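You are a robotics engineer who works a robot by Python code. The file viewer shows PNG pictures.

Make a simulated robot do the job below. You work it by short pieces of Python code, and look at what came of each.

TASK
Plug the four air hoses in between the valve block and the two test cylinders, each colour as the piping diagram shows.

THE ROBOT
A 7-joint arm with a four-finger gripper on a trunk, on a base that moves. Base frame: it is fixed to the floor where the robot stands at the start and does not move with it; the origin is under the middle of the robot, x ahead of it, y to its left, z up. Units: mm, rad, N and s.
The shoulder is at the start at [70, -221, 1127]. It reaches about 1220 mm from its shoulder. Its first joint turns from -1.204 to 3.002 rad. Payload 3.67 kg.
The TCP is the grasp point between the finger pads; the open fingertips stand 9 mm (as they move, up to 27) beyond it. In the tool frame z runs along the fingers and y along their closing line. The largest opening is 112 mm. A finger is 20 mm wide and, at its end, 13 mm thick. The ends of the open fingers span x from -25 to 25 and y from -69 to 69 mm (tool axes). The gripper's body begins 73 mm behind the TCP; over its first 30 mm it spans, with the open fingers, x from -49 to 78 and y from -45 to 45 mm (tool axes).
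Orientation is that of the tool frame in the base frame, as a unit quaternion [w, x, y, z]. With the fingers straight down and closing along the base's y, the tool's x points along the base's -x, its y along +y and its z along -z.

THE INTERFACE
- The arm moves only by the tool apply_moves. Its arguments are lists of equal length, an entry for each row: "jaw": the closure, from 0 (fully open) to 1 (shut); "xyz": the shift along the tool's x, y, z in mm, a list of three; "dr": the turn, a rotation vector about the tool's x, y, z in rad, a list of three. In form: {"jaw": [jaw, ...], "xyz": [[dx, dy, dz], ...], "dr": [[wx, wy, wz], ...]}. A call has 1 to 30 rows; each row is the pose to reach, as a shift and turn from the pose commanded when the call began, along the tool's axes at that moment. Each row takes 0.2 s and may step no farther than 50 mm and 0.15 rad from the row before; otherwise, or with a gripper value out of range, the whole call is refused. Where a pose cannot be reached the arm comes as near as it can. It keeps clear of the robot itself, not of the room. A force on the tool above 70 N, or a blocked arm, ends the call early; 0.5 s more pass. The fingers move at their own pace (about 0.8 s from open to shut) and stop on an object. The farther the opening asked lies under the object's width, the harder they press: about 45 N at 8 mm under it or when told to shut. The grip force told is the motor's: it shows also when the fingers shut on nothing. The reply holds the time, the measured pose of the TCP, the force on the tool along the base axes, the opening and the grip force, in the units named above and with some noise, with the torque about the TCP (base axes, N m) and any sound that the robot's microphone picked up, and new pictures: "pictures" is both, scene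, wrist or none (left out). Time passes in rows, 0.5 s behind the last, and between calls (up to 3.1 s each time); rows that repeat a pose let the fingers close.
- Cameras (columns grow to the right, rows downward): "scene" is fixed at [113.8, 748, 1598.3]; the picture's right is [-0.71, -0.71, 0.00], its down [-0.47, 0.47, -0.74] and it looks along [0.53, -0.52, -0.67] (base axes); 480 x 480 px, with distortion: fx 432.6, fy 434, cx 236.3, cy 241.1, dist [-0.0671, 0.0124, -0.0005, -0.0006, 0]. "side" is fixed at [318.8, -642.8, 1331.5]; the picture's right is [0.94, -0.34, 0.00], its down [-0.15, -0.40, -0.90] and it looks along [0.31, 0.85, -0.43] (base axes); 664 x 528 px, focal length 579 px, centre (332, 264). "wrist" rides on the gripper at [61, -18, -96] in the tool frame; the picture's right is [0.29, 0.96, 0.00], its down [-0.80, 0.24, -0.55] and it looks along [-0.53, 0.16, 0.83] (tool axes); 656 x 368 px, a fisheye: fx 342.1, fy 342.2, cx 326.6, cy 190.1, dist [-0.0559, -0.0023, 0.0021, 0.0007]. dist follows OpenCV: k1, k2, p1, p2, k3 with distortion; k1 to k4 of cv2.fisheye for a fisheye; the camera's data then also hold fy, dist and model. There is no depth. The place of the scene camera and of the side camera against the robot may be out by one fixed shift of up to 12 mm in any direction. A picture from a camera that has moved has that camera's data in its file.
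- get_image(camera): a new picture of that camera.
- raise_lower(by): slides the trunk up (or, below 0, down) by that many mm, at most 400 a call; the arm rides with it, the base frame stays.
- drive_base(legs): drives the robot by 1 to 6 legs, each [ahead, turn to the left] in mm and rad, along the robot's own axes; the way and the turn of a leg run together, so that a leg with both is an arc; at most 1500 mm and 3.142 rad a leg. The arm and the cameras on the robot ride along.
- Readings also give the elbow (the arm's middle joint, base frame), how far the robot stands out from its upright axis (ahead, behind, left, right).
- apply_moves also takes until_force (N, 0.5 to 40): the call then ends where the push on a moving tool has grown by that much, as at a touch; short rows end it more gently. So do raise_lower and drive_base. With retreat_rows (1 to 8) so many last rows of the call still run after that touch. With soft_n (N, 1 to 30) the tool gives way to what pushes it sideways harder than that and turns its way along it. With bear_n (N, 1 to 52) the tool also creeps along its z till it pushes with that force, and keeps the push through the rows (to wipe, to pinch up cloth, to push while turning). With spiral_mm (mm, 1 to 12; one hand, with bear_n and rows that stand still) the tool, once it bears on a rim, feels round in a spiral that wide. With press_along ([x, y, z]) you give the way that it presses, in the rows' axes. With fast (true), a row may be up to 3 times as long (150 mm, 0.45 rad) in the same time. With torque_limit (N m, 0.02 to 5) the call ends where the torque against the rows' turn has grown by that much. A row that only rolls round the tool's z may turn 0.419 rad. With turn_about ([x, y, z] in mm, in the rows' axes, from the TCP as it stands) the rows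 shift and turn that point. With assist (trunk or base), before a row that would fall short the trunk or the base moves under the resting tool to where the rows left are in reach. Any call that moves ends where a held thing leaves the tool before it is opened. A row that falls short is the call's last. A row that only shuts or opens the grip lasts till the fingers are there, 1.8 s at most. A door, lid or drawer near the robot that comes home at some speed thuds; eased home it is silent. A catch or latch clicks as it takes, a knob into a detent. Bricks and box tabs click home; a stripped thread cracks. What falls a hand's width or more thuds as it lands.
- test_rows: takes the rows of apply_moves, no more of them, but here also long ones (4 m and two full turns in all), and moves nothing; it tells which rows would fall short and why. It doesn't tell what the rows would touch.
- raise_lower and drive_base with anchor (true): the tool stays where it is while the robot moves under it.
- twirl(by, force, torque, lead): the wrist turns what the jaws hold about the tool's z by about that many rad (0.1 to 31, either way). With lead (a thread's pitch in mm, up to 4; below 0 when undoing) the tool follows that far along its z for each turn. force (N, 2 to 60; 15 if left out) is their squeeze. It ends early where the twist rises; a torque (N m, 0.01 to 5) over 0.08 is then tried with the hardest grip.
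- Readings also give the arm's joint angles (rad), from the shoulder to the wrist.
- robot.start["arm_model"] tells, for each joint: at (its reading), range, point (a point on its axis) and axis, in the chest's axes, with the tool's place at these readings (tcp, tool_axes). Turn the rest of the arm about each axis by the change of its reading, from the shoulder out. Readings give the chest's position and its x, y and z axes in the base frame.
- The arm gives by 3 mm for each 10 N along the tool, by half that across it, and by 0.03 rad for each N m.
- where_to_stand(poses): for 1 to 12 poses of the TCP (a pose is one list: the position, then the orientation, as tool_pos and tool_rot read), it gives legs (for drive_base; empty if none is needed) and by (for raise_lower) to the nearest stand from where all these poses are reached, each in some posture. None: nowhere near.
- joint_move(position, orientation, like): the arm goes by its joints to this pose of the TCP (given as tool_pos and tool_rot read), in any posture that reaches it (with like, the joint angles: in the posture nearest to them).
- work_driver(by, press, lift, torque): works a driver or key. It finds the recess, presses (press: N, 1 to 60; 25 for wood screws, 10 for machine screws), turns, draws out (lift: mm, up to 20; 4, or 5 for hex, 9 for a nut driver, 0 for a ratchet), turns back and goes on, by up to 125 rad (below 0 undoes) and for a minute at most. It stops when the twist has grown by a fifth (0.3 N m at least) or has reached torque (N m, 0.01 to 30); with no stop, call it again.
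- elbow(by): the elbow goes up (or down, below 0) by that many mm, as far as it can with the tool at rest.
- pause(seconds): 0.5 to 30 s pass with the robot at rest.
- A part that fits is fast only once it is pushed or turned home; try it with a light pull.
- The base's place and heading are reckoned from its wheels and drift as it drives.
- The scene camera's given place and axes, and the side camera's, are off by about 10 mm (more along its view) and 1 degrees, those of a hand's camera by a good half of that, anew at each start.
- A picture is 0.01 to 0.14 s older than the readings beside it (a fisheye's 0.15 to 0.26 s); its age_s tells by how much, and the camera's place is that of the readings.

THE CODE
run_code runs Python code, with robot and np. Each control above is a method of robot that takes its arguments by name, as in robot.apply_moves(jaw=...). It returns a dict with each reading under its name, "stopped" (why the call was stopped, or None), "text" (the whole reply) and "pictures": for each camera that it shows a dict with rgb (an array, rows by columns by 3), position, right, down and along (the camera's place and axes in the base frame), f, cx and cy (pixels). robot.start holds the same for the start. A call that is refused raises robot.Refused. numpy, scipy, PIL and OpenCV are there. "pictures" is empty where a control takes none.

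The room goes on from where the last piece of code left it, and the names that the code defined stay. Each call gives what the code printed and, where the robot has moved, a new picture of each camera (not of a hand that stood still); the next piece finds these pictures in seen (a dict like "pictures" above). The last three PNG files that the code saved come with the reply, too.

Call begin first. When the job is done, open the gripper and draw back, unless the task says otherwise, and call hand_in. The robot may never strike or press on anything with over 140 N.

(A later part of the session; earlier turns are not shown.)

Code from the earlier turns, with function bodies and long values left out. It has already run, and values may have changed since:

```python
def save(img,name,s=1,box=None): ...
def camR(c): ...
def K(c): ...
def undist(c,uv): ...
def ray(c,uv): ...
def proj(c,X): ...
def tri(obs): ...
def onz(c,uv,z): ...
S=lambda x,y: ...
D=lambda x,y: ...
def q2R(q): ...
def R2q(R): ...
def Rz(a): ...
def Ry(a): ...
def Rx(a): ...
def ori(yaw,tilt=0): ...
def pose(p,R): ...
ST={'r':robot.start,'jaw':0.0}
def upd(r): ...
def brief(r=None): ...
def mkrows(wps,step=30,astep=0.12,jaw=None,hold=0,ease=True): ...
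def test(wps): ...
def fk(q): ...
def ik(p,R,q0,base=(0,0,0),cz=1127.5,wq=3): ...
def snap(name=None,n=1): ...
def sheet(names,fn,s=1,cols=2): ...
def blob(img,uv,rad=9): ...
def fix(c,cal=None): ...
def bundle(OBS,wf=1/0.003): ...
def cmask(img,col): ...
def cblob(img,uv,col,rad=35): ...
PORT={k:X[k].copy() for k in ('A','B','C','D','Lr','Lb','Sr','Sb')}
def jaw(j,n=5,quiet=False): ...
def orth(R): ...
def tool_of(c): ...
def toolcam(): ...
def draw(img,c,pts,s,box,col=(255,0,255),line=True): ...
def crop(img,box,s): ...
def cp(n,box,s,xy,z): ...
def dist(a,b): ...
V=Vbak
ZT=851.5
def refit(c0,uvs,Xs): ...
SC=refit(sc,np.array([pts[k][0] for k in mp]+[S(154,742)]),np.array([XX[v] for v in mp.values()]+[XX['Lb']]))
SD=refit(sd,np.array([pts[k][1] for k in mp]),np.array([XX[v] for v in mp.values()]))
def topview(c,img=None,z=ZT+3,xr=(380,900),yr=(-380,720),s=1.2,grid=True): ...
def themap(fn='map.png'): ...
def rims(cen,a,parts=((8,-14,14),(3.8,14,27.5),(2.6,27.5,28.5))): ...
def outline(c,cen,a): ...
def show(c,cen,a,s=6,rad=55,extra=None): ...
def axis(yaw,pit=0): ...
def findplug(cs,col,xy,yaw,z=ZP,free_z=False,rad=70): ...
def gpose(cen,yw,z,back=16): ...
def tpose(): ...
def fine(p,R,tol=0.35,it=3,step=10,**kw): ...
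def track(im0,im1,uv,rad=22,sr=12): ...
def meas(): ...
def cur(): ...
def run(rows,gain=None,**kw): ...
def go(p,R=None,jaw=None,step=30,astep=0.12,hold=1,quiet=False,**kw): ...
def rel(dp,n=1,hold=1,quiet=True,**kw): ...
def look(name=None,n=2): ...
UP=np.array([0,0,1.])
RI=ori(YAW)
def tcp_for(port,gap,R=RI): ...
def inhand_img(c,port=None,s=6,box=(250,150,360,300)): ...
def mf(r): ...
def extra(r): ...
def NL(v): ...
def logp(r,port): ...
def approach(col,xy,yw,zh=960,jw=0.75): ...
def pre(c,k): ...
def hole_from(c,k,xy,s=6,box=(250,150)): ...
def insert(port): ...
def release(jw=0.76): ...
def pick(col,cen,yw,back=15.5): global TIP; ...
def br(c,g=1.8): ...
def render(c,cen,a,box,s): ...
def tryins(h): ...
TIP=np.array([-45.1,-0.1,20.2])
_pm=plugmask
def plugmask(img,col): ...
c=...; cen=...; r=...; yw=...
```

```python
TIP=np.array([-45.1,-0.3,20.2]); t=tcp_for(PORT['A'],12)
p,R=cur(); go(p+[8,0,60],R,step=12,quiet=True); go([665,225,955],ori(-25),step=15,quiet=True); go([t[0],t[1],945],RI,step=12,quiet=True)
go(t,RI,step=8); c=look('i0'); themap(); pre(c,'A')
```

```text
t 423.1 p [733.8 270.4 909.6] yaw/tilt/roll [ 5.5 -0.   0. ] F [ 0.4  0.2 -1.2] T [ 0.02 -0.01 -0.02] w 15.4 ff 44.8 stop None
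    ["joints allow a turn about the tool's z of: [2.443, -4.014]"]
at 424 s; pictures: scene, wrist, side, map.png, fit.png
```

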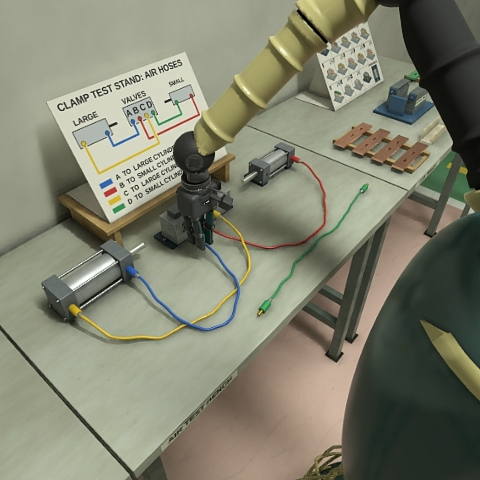

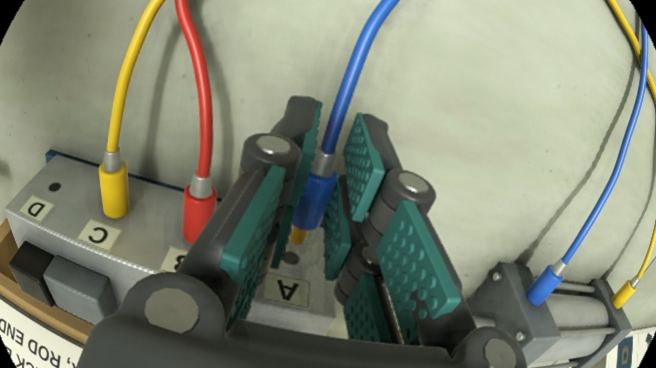

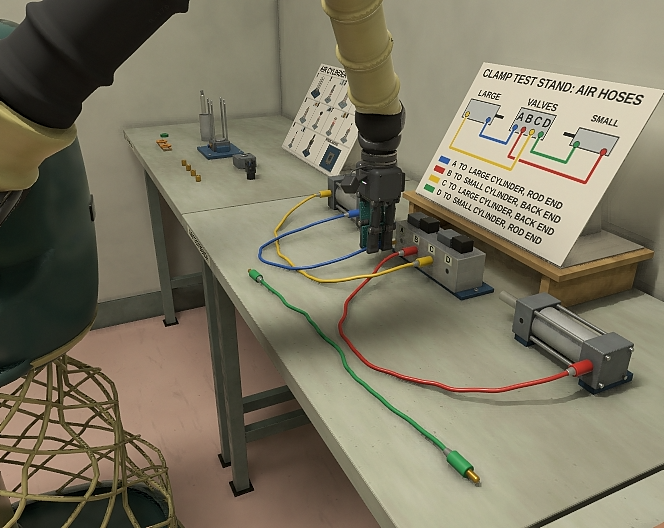

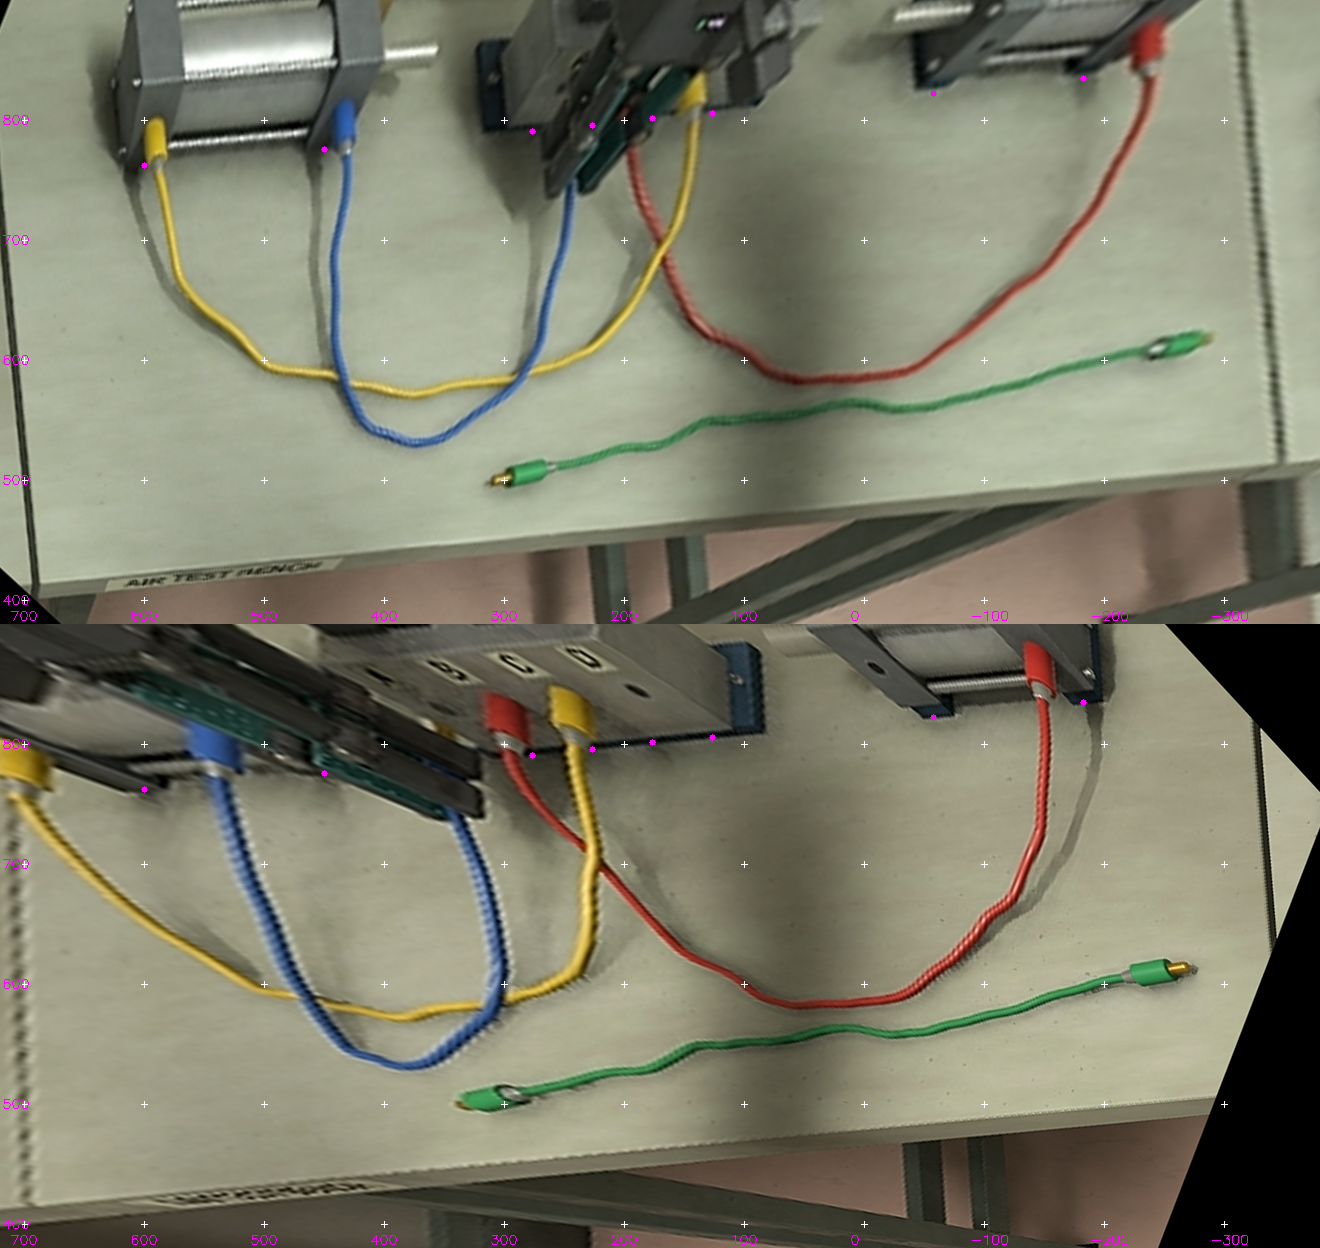

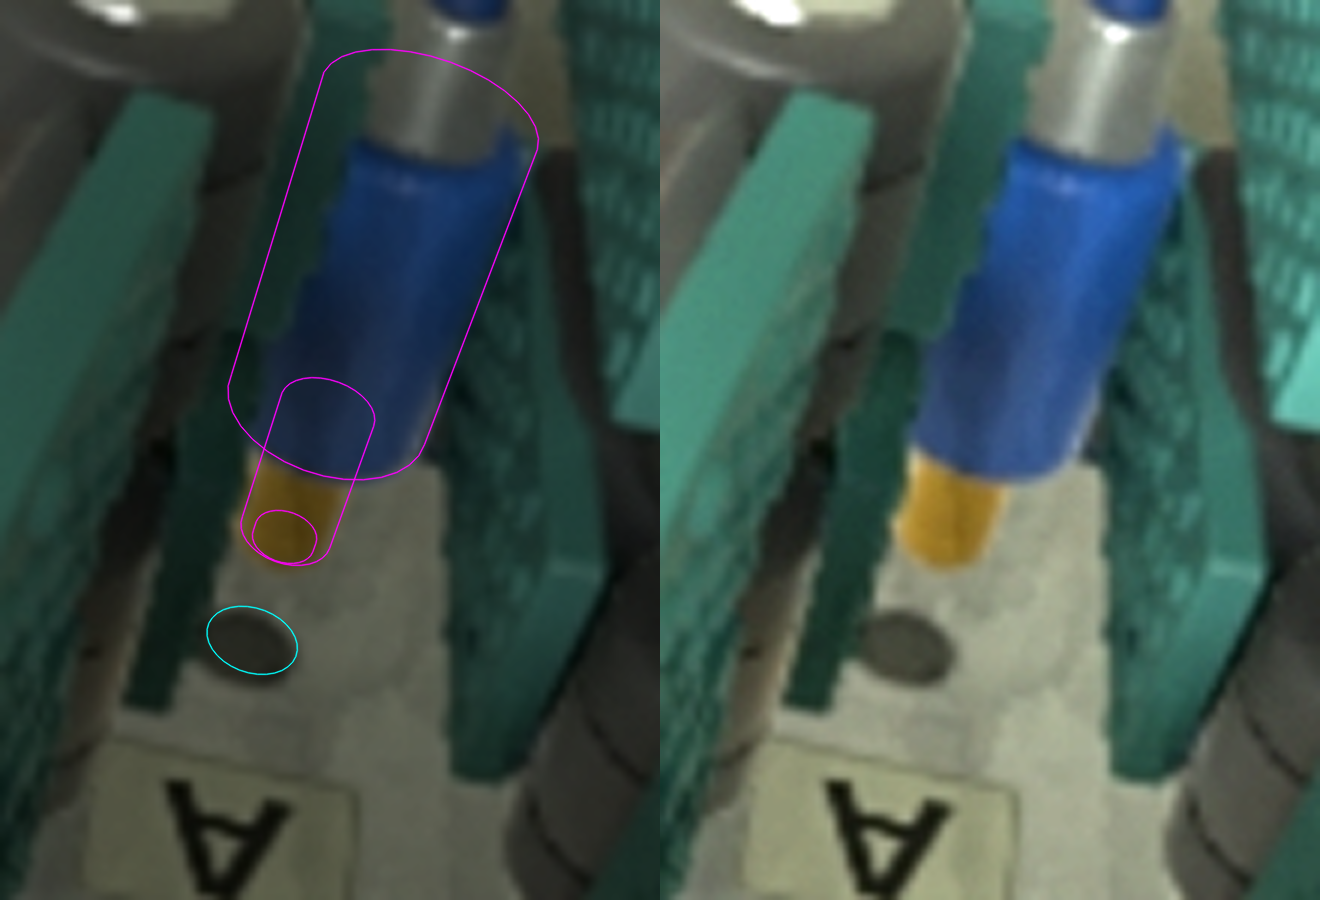

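```python
TIP=np.array([-45.4,-0.5,20.2])
h=onz(fix(c),((245+.5)/6-.5+250,(649+.5)/6-.5+150),890.3); print(NL(h-PORT['A']))
tryins(h); themap()
```

```text
[ 1.55 -0.26 -0.2 ]
cmd [-2.5 -0.   0. ] meas [-2.73  0.81  0.11] F [ 0.28 -1.33 -0.7 ] w 15.4 []
cmd [-1.  -0.2  0. ] meas [-0.64 -0.23  0.54] F [ 0.19  0.02 -0.13] w 15.4 []
cmd [ 0.5 -0.2  0. ] meas [ 1.14 -0.94  0.2 ] F [-0.21 -0.22 -0.13] w 15.4 []
cmd [ 2.  -0.2  0. ] meas [ 1.85 -0.23  0.5 ] F [-0.54 -0.66 -0.36] w 15.4 []
cmd [ 3.5 -0.2  0. ] meas [ 3.08 -0.32  0.04] F [-2.16  0.87 -1.45] w 15.4 []
cmd [ 5.   -0.2  -0.22] meas [ 4.54 -0.26  0.43] F [-4.05 -0.38  0.29] w 15.4 []
cmd [ 6.5  -0.2  -0.22] meas [ 5.85 -0.24  0.21] F [-3.34 -0.99  0.16] w 15.4 []
cmd [ 8.   -0.35 -0.22] meas [ 7.47 -0.38  0.6 ] F [-3.72 -1.05  0.2 ] w 15.4 []
cmd [ 9.5  -0.51 -0.22] meas [ 7.38 -0.93  0.35] F [-6.58 -0.74  0.41] w 15.4 []
cmd [11.   -0.51 -0.22] meas [ 9.05 -0.58  0.25] F [-9.76 -0.59  0.72] w 15.4 []
cmd [12.5  -0.51 -0.22] meas [ 8.97 -0.37  0.36] F [-11.44  -0.75   0.52] w 15.4 []
cmd [14.   -0.51 -0.22] meas [11.63 -0.3   0.48] F [-9.41 -0.69  0.16] w 15.4 []
cmd [15.5  -0.51 -0.22] meas [13.24 -0.66  0.89] F [-9.84 -0.4   0.51] w 15.4 ['heard: snap']
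cmd [17.   -0.51 -0.22] meas [13.61 -0.74  1.06] F [-11.03   0.1    0.87] w 15.4 []
cmd [18.5  -0.51 -0.22] meas [13.64 -0.72  1.12] F [-15.54   0.28   1.34] w 15.4 []
snap True
cmd [13.84 -0.51 -0.22] meas [14.04  0.04  0.52] F [-4.32 -0.52 -0.63] w 15.4 []
cmd [12.64 -0.51 -0.22] meas [14.    0.03  0.46] F [-0.78  0.58  0.11] w 15.4 []
cmd [11.44 -0.51 -0.22] meas [14.25 -0.93  0.45] F [ 3.24  0.4  -0.06] w 15.4 []
cmd [10.24 -0.51 -0.22] meas [13.62 -0.31  0.71] F [ 7.12 -0.13 -0.71] w 15.4 []
cmd [12.94 -0.53 -0.36] meas [14.23 -0.41  0.33] F [0.59 0.48 1.07] w 15.4 []
holds True
t 445.6 p [760.9 273.  980.1] yaw/tilt/roll [5.04 0.12 0.11] F [0.2 0.3 0.4] T [-0.02  0.01  0.01] w 27.5 ff 0.0 stop None
    ['mean force: [0.06, 0.22, 0.03]']
at 446 s; pictures: scene, wrist, side, a.png, map.png
```

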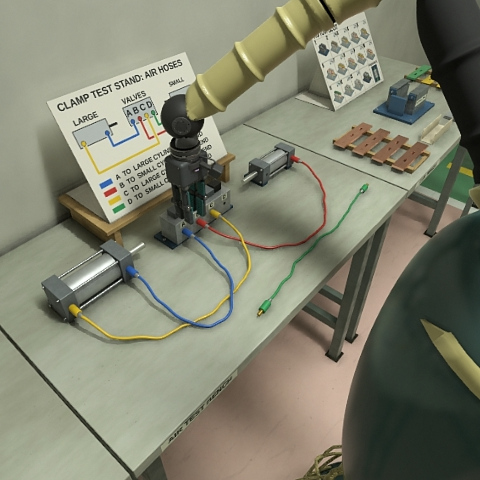

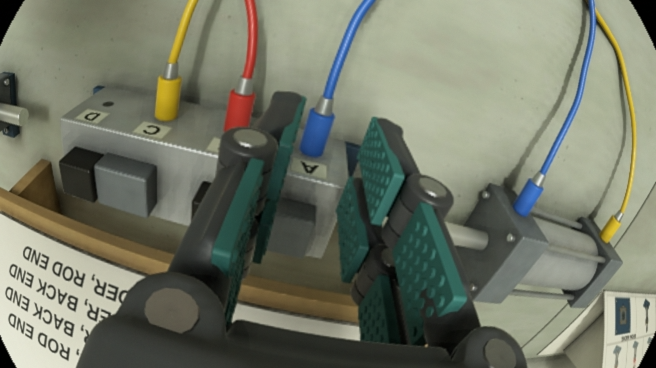

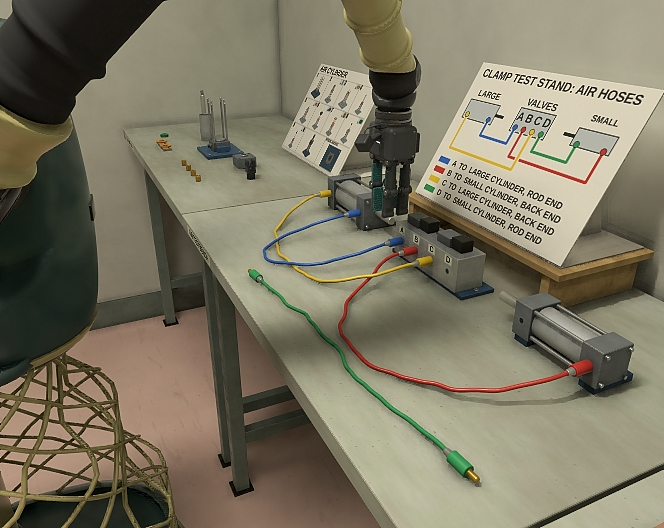

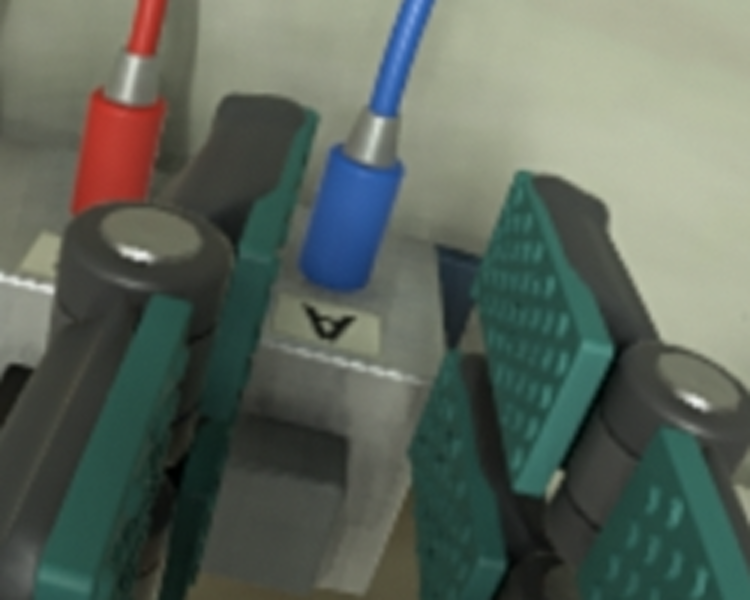

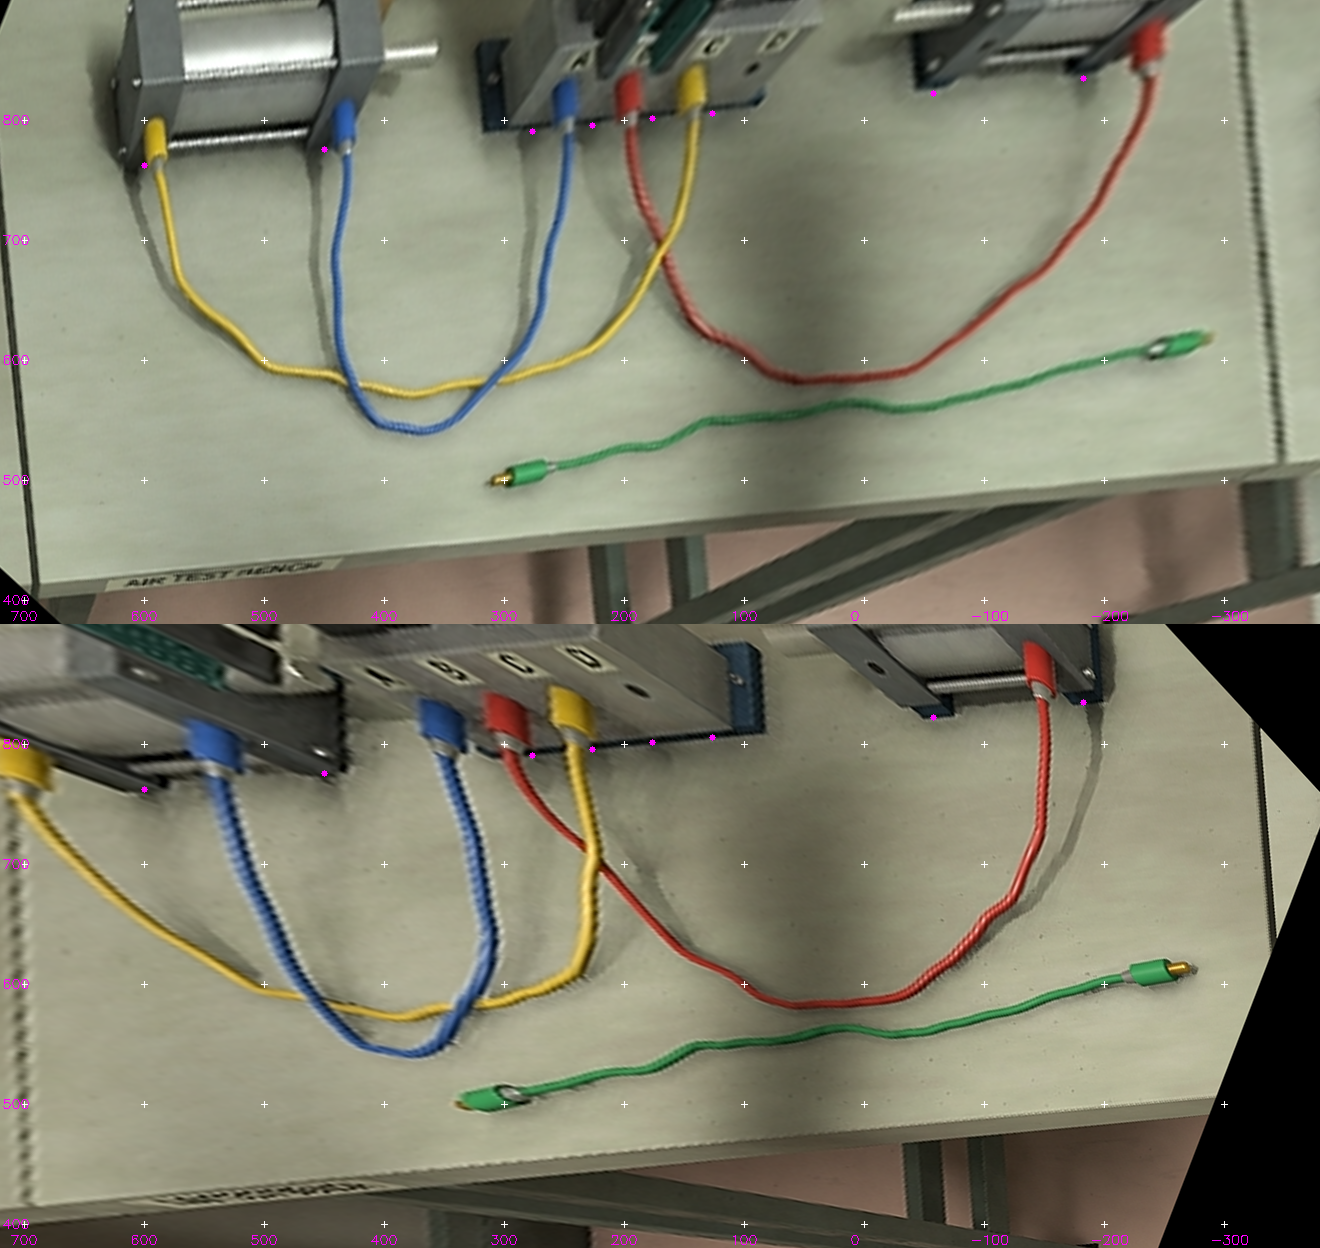

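```python
r=test([([650,270,990],ori(50)),([509,264,990],ori(102)),([509,264,877],ori(102))])
if 'every row' in r['text']:
    go([650,270,990],ori(50),quiet=True)
    cen,yw=approach('g',(506,279),102,990); print(ST['r']['joint angles']); brief()
```

```text
every row is in reach
plug g [504.82 285.8  859.5 ] yaw 104.2 score 0.7
[2.372, 0.426, 0.791, 2.407, -1.255, -0.834, -0.234]
t 451.5 p [509.1 263.8 920.5] yaw/tilt/roll [102.25  -0.02  -0.16] F [0.1 0.4 0.3] T [ 0.    0.02 -0.01] w 27.5 ff 0.0 stop None
    ['mean force: [-0.01, -0.28, 0.37]']
at 452 s; pictures: scene, wrist, side, fit.png
```

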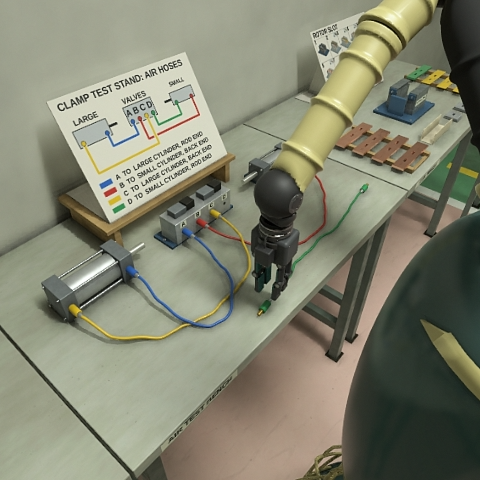

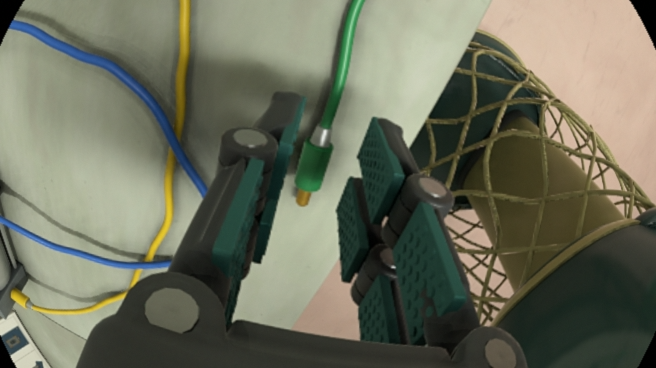

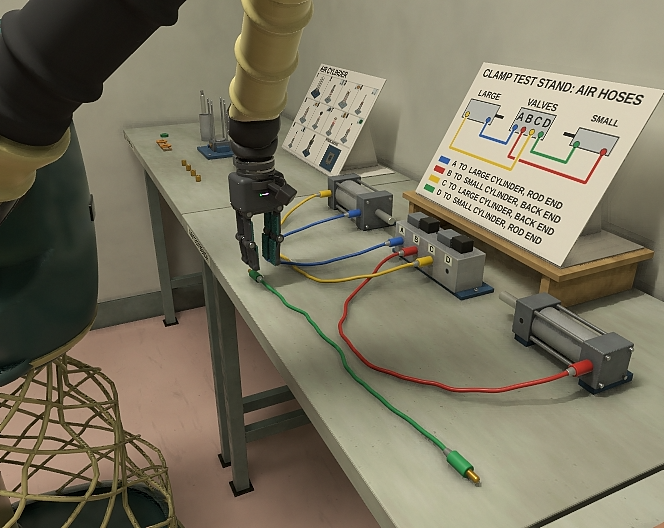

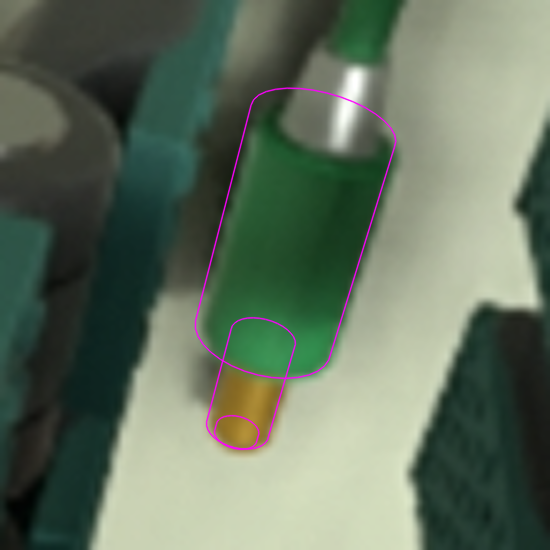

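```python
print(pick('g',cen,yw),TIP)
```

```text
plug g [503.01 285.47 859.5 ] yaw 102.5 score 0.73
touch at 876.9 [-0.32  0.73  2.95]
plug g [504.15 286.8  858.17] yaw 103.4 score 0.84
in tool [-16.69  -1.39  20.2 ]
t 463.5 p [504.4 270.1 877.9] yaw/tilt/roll [102.5    0.09   0.07] F [ 0.4  0.9 -0.4] T [-0.03  0.    0.02] w 16.0 ff 44.9 stop None
    ['mean force: [-0.08, -0.25, -0.09]', "joints allow a turn about the tool's z of: [4.538, -2.793]"]
True [-45.19  -0.6   20.2 ]
at 464 s; pictures: scene, wrist, side, fit.png
```

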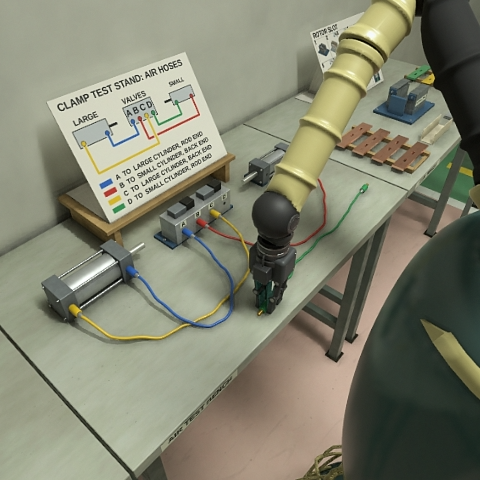

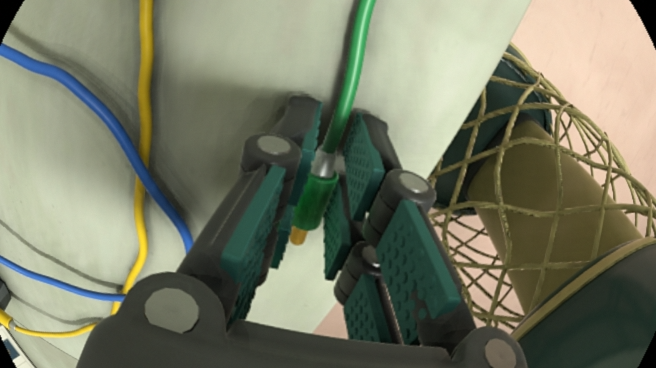

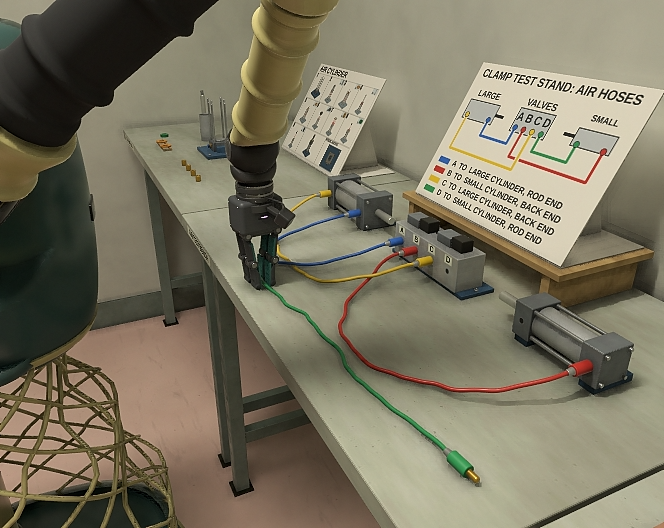

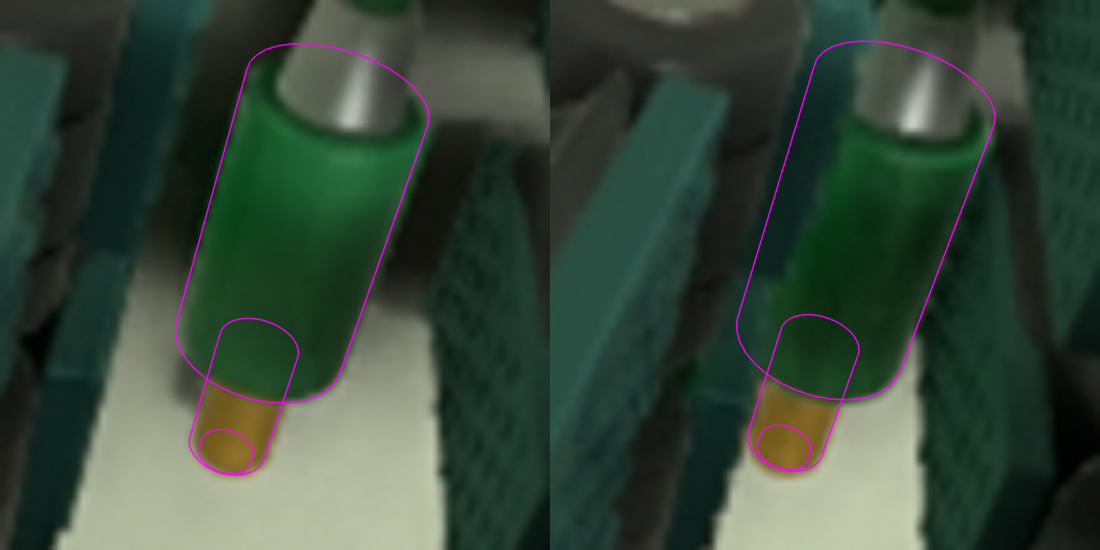

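```python
TIP=np.array([-45.6,-0.4,20.2]); PORT['D'][2]=890.5; t=tcp_for(PORT['D'],12)
p,R=cur(); go(p+[8,-6,60],R,step=12,quiet=True); go([570,245,980],ori(80),step=15,quiet=True); go([680,185,985],ori(40),step=15,quiet=True)
go([t[0],t[1],955],RI,step=12,quiet=True)
go(t,RI,step=8); c=look('i0'); themap(); pre(c,'D')
```

```text
t 473.5 p [748.1 122.7 909.8] yaw/tilt/roll [ 5.27 -0.11  0.01] F [ 0.9 -0.3  0.2] T [0.03 0.   0.01] w 16.0 ff 44.7 stop None
    ["joints allow a turn about the tool's z of: [3.316, -3.84]"]
at 474 s; pictures: scene, wrist, side, map.png, fit.png
```

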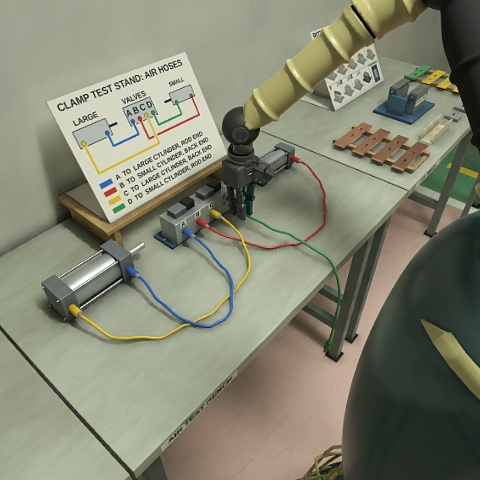

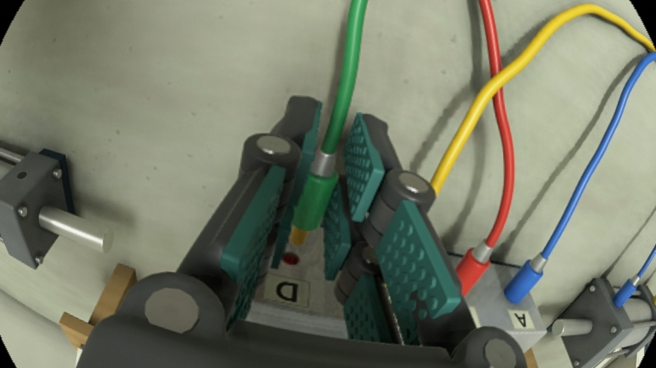

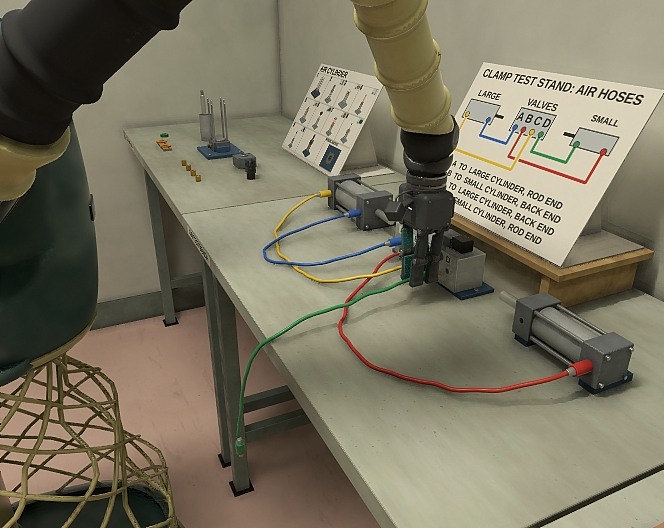

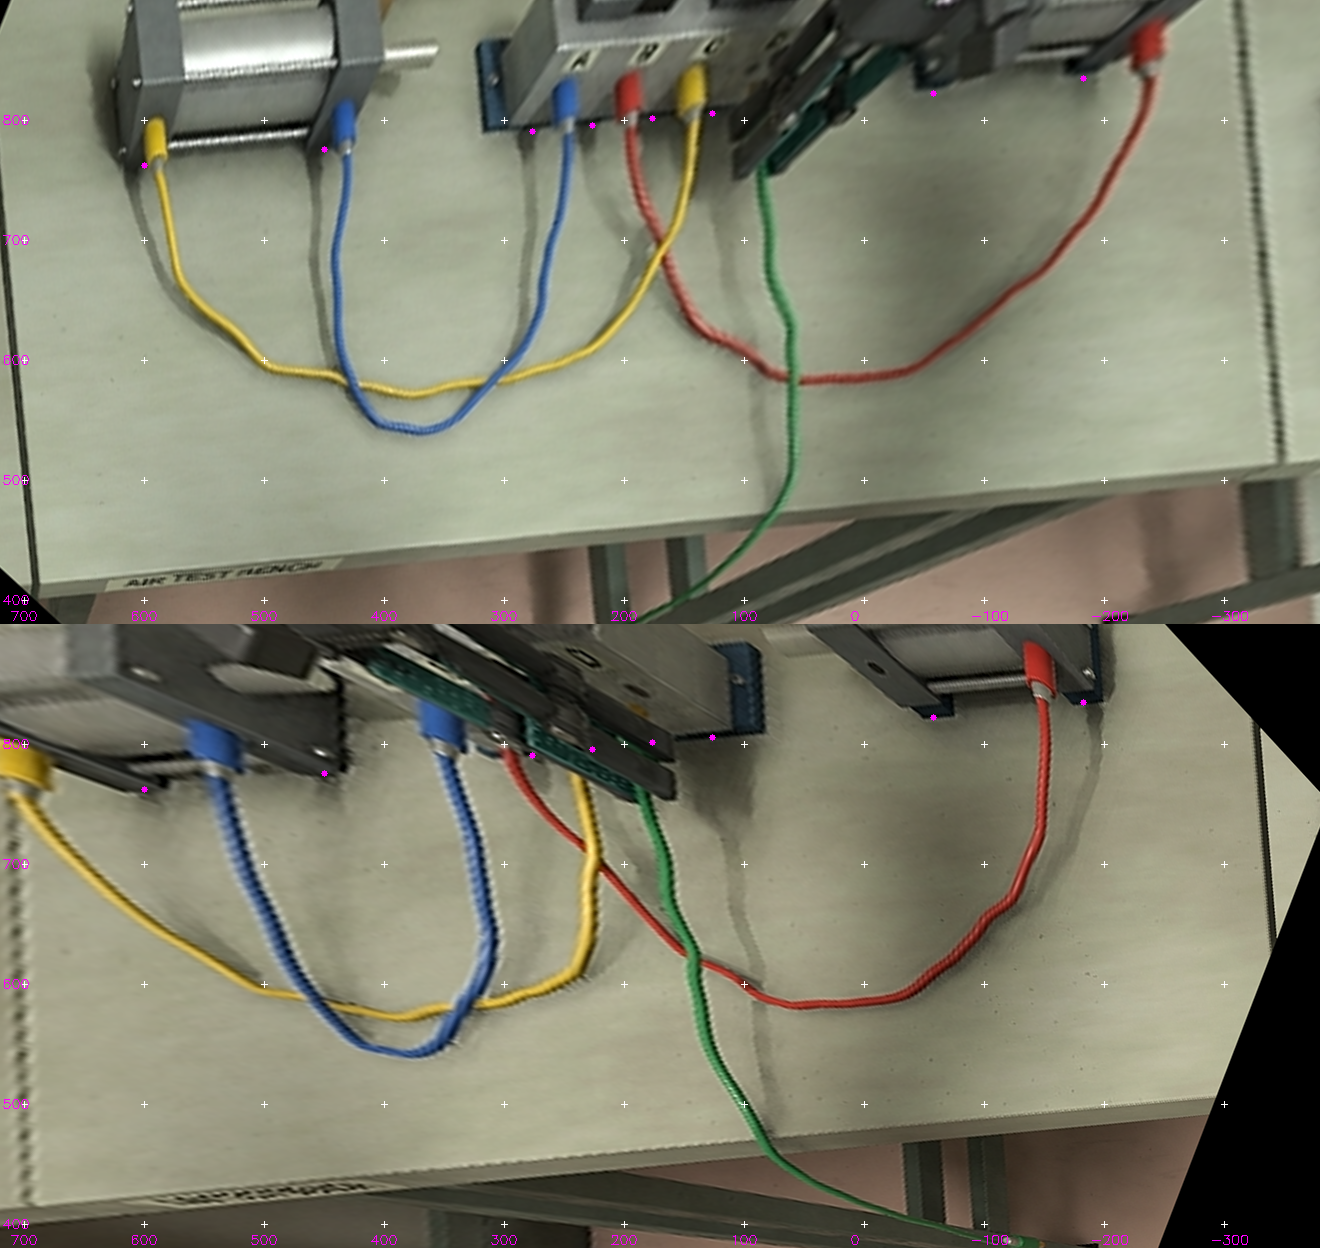

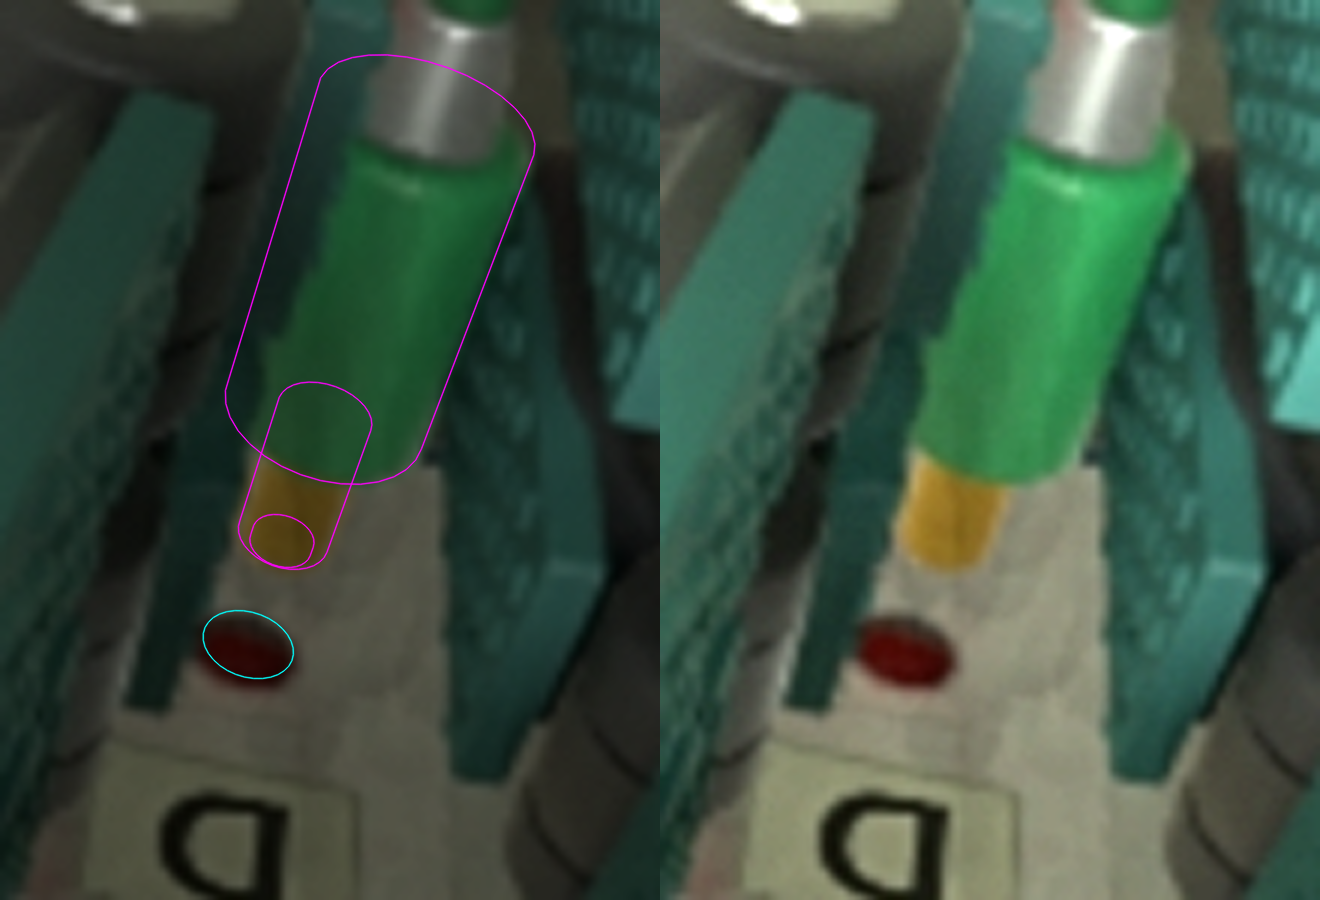

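```python
def fixed():
    a=dict(SC); a['rgb']=robot.get_image(camera='scene')['pictures']['scene']['rgb']; b=dict(SD); b['rgb']=robot.get_image(camera='side')['pictures']['side']['rgb']; return a,b
print('hanging plug',*tri([(SC,(329,345)),(SD,(240,447))]))
print(ST['r']['text'])
test([([720,118,970],RI),([640,100,1150],RI),([570,85,1350],RI),([560,80,1450],RI),([675,-180,1450],ori(80)),([675,-180,1390],ori(80)),([640,0,1150],ori(80))])
```

```text
hanging plug [415.94 114.03 633.63] [1.0, 1.0]
time: 474.1
tool_pos: [748.1, 123.0, 910.0]
tool_rot: [-0.001, -0.047, 0.999, -0.001]
contact_force: [-1.2, 1.0, -0.3]
mean force: [0.07, 0.09, -0.28]
ft_torque: [0.01, -0.04, 0.0]
gripper_width: 16.0
finger_force: 44.8
joint angles: [2.374, 0.422, 0.438, 1.916, -0.895, -0.801, 0.668]
elbow: [470.9, -104.5, 1448.5]
trunk travel left (down, up): [-575.0, 265.0]
robot x, y, heading: [44.7, 322.2, -0.012]
stands out: [775.0, 280.0, 300.0, 510.0]
chest position: [47.8, 319.4, 1126.6]
chest axes: [[0.9999, -0.0145, -0.0001], [0.0145, 0.9999, 0.0003], [0.0001, -0.0003, 1.0]]
every row is in reach
at 477 s; pictures: scene, wrist, side
```

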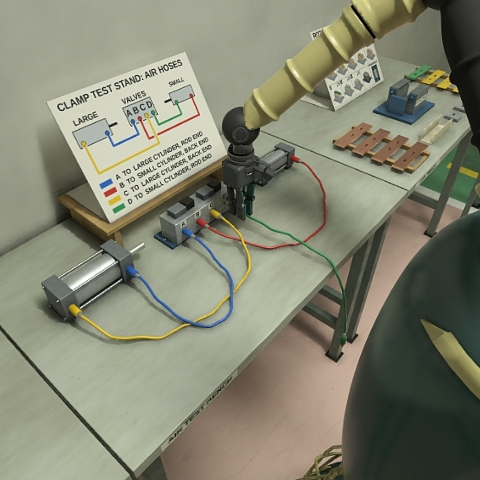

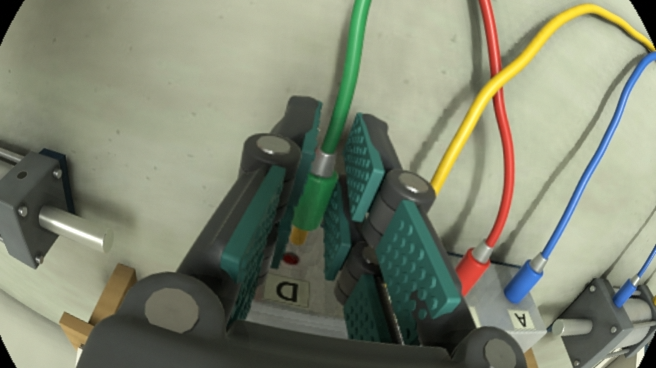

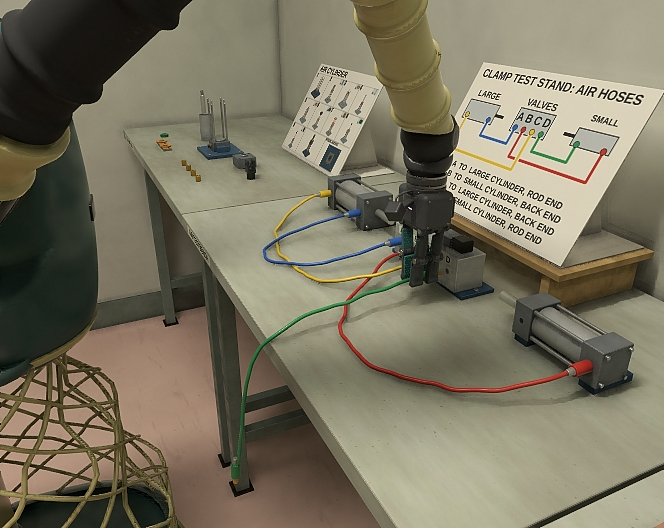

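```python
upd(robot.pause(seconds=3))
for w in ([728,118,975],[650,100,1130],[590,85,1270]):
    r=go(w,RI,step=12,until_force=6)
    if r['stopped']: break
upd(robot.pause(seconds=1))
```

```text
t 485.9 p [727.8 117.9 976.6] yaw/tilt/roll [ 5.39 -0.12 -0.11] F [ 0.4  0.4 -0.3] T [-0.02 -0.01  0.02] w 16.0 ff 44.5 stop None
    ["joints allow a turn about the tool's z of: [3.316, -3.84]"]
t 493.3 p [ 649.9  100.2 1129.8] yaw/tilt/roll [ 5.39 -0.11  0.01] F [-0.1 -0.4 -0.2] T [ 0.02 -0.02  0.03] w 16.0 ff 44.6 stop None
    ["joints allow a turn about the tool's z of: [3.316, -4.014]"]
t 500.1 p [ 589.1   85.6 1270.6] yaw/tilt/roll [ 5.39 -0.12 -0.11] F [-0.2  1.1 -0.8] T [ 0.02 -0.02 -0.02] w 16.0 ff 45.1 stop None
    ["joints allow a turn about the tool's z of: [2.269, -4.014]"]
at 501 s; pictures: scene, wrist, side
```

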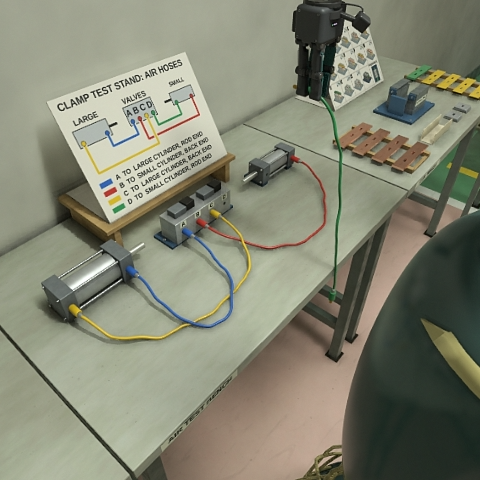

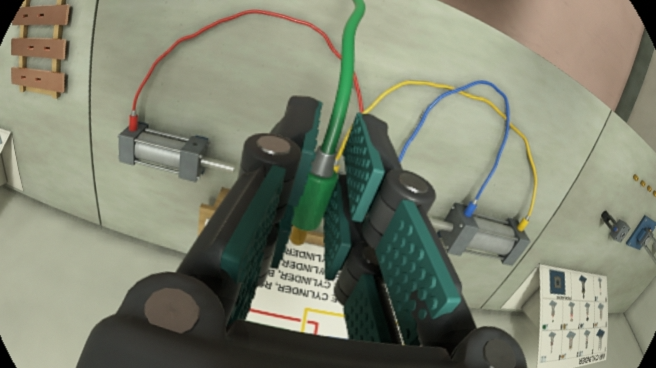

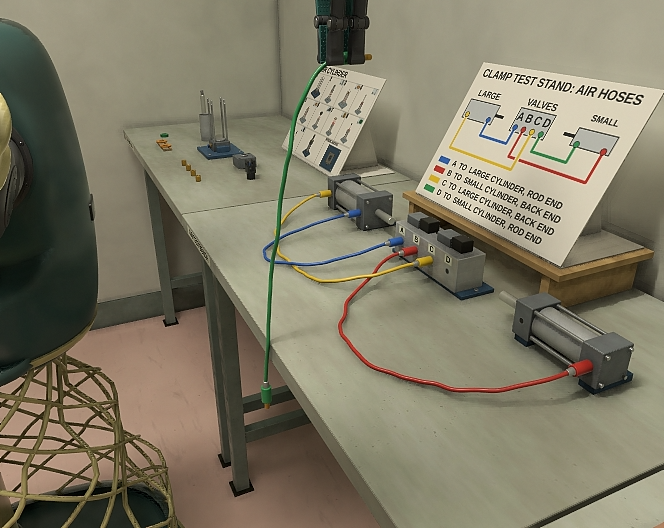

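```python
for w in ([535,82,1290],[535,82,1440]):
    r=go(w,RI,step=10,until_force=6)
    if r['stopped']: break
upd(robot.pause(seconds=2)); print(ST['r']['joint angles'],ST['r']['elbow'],ST['r']['chest position'])
```

```text
t 503.8 p [ 534.2   80.9 1290.1] yaw/tilt/roll [ 5.39 -0.    0.  ] F [ 0.2  0.9 -0.1] T [ 0.02 -0.01  0.  ] w 16.0 ff 44.7 stop None
    ["joints allow a turn about the tool's z of: [2.094, -4.189]"]
t 510.2 p [ 535.1   82.7 1439.4] yaw/tilt/roll [ 5.39 -0.    0.  ] F [-0.5 -0.2 -0.8] T [0.02 0.03 0.05] w 16.0 ff 44.7 stop None
    ["joints allow a turn about the tool's z of: [2.269, -3.84]"]
[2.84, 0.803, 1.075, 1.798, -0.665, -1.878, 0.812] [241.0, -256.4, 1490.2] [46.3, 319.7, 1126.5]
at 512 s; pictures: scene, wrist, side
```

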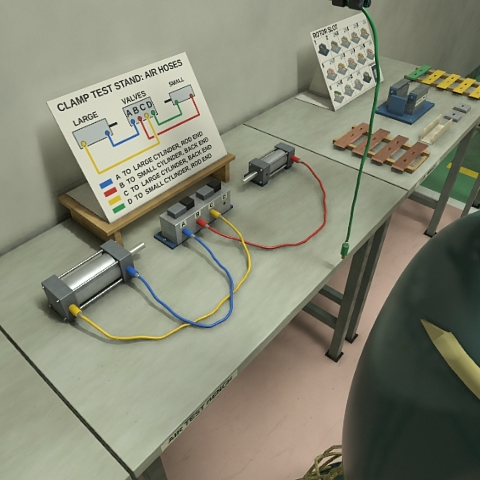

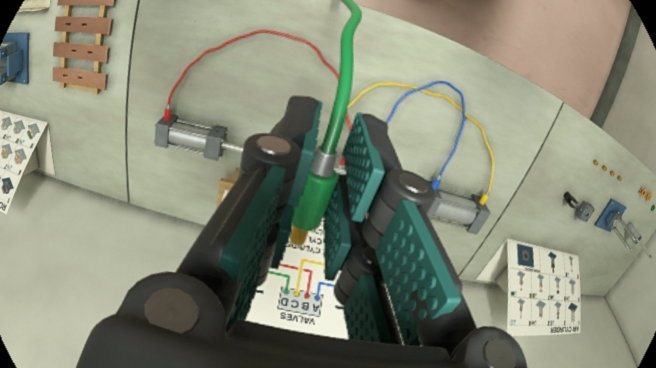

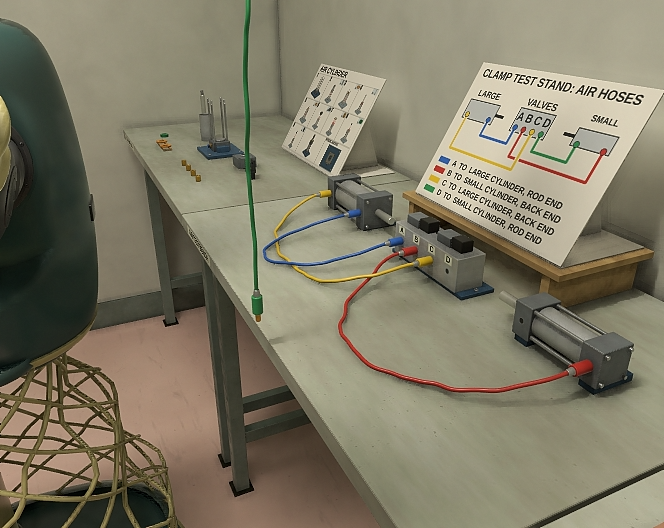

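```python
print('tip',*tri([(SC,(342,259)),(SD,(259,321))]))
r=test([([620,0,1440],ori(40)),([665,-190,1440],ori(85)),([665,-190,1380],ori(85)),([625,-90,1330],ori(90)),([590,0,1230],ori(90)),([600,70,1130],ori(75))])
if 'every row' in r['text']:
    go([620,0,1440],ori(40),step=7,astep=0.04,quiet=True); go([665,-190,1440],ori(85),step=7,astep=0.04)
    upd(robot.pause(seconds=5)); print(ST['r']['joint angles'],ST['r']['elbow'])
```

```text
tip [457.77  76.96 895.1 ] [1.4, 1.4]
every row is in reach
t 522.3 p [ 666.5 -188.6 1440.4] yaw/tilt/roll [84.89 -0.08 -0.08] F [-0.8 -0.1 -0.8] T [0.01 0.   0.  ] w 16.0 ff 44.8 stop None
    ["joints allow a turn about the tool's z of: [4.189, -1.745]"]
[2.777, 0.904, 0.855, 1.372, -0.981, -2.011, -1.157] [252.2, -296.6, 1438.8]
at 527 s; pictures: scene, wrist, side
```

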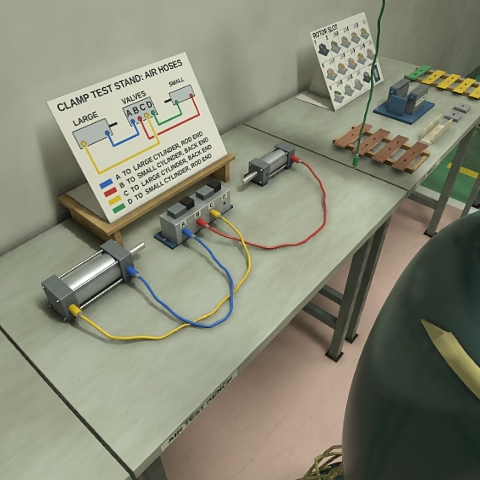

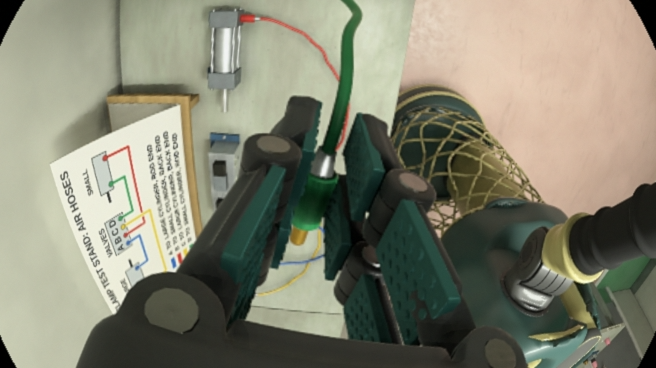

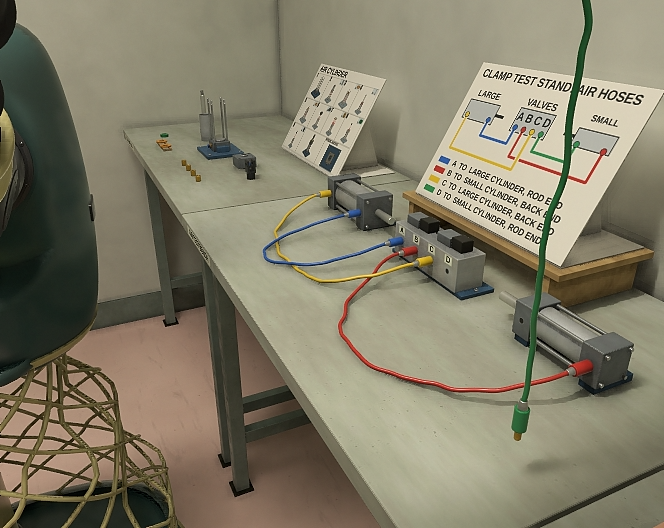

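```python
print('tip',*tri([(SC,(354,166)),(SD,(517,440))]))
go([665,-190,1398],ori(85),step=6,quiet=True)
go([655,-140,1375],ori(88),step=6,quiet=True)
go([635,-80,1325],ori(90),step=8); upd(robot.pause(seconds=1)); themap()
```

```text
tip [ 661.97 -270.72  899.78] [3.5, 3.5]
t 534.5 p [ 636.   -79.5 1324.4] yaw/tilt/roll [90. -0.  0.] F [0.  0.1 0.5] T [0.03 0.04 0.02] w 16.0 ff 44.9 stop None
    ["joints allow a turn about the tool's z of: [4.014, -2.094]"]
at 536 s; pictures: scene, wrist, side, map.png
```

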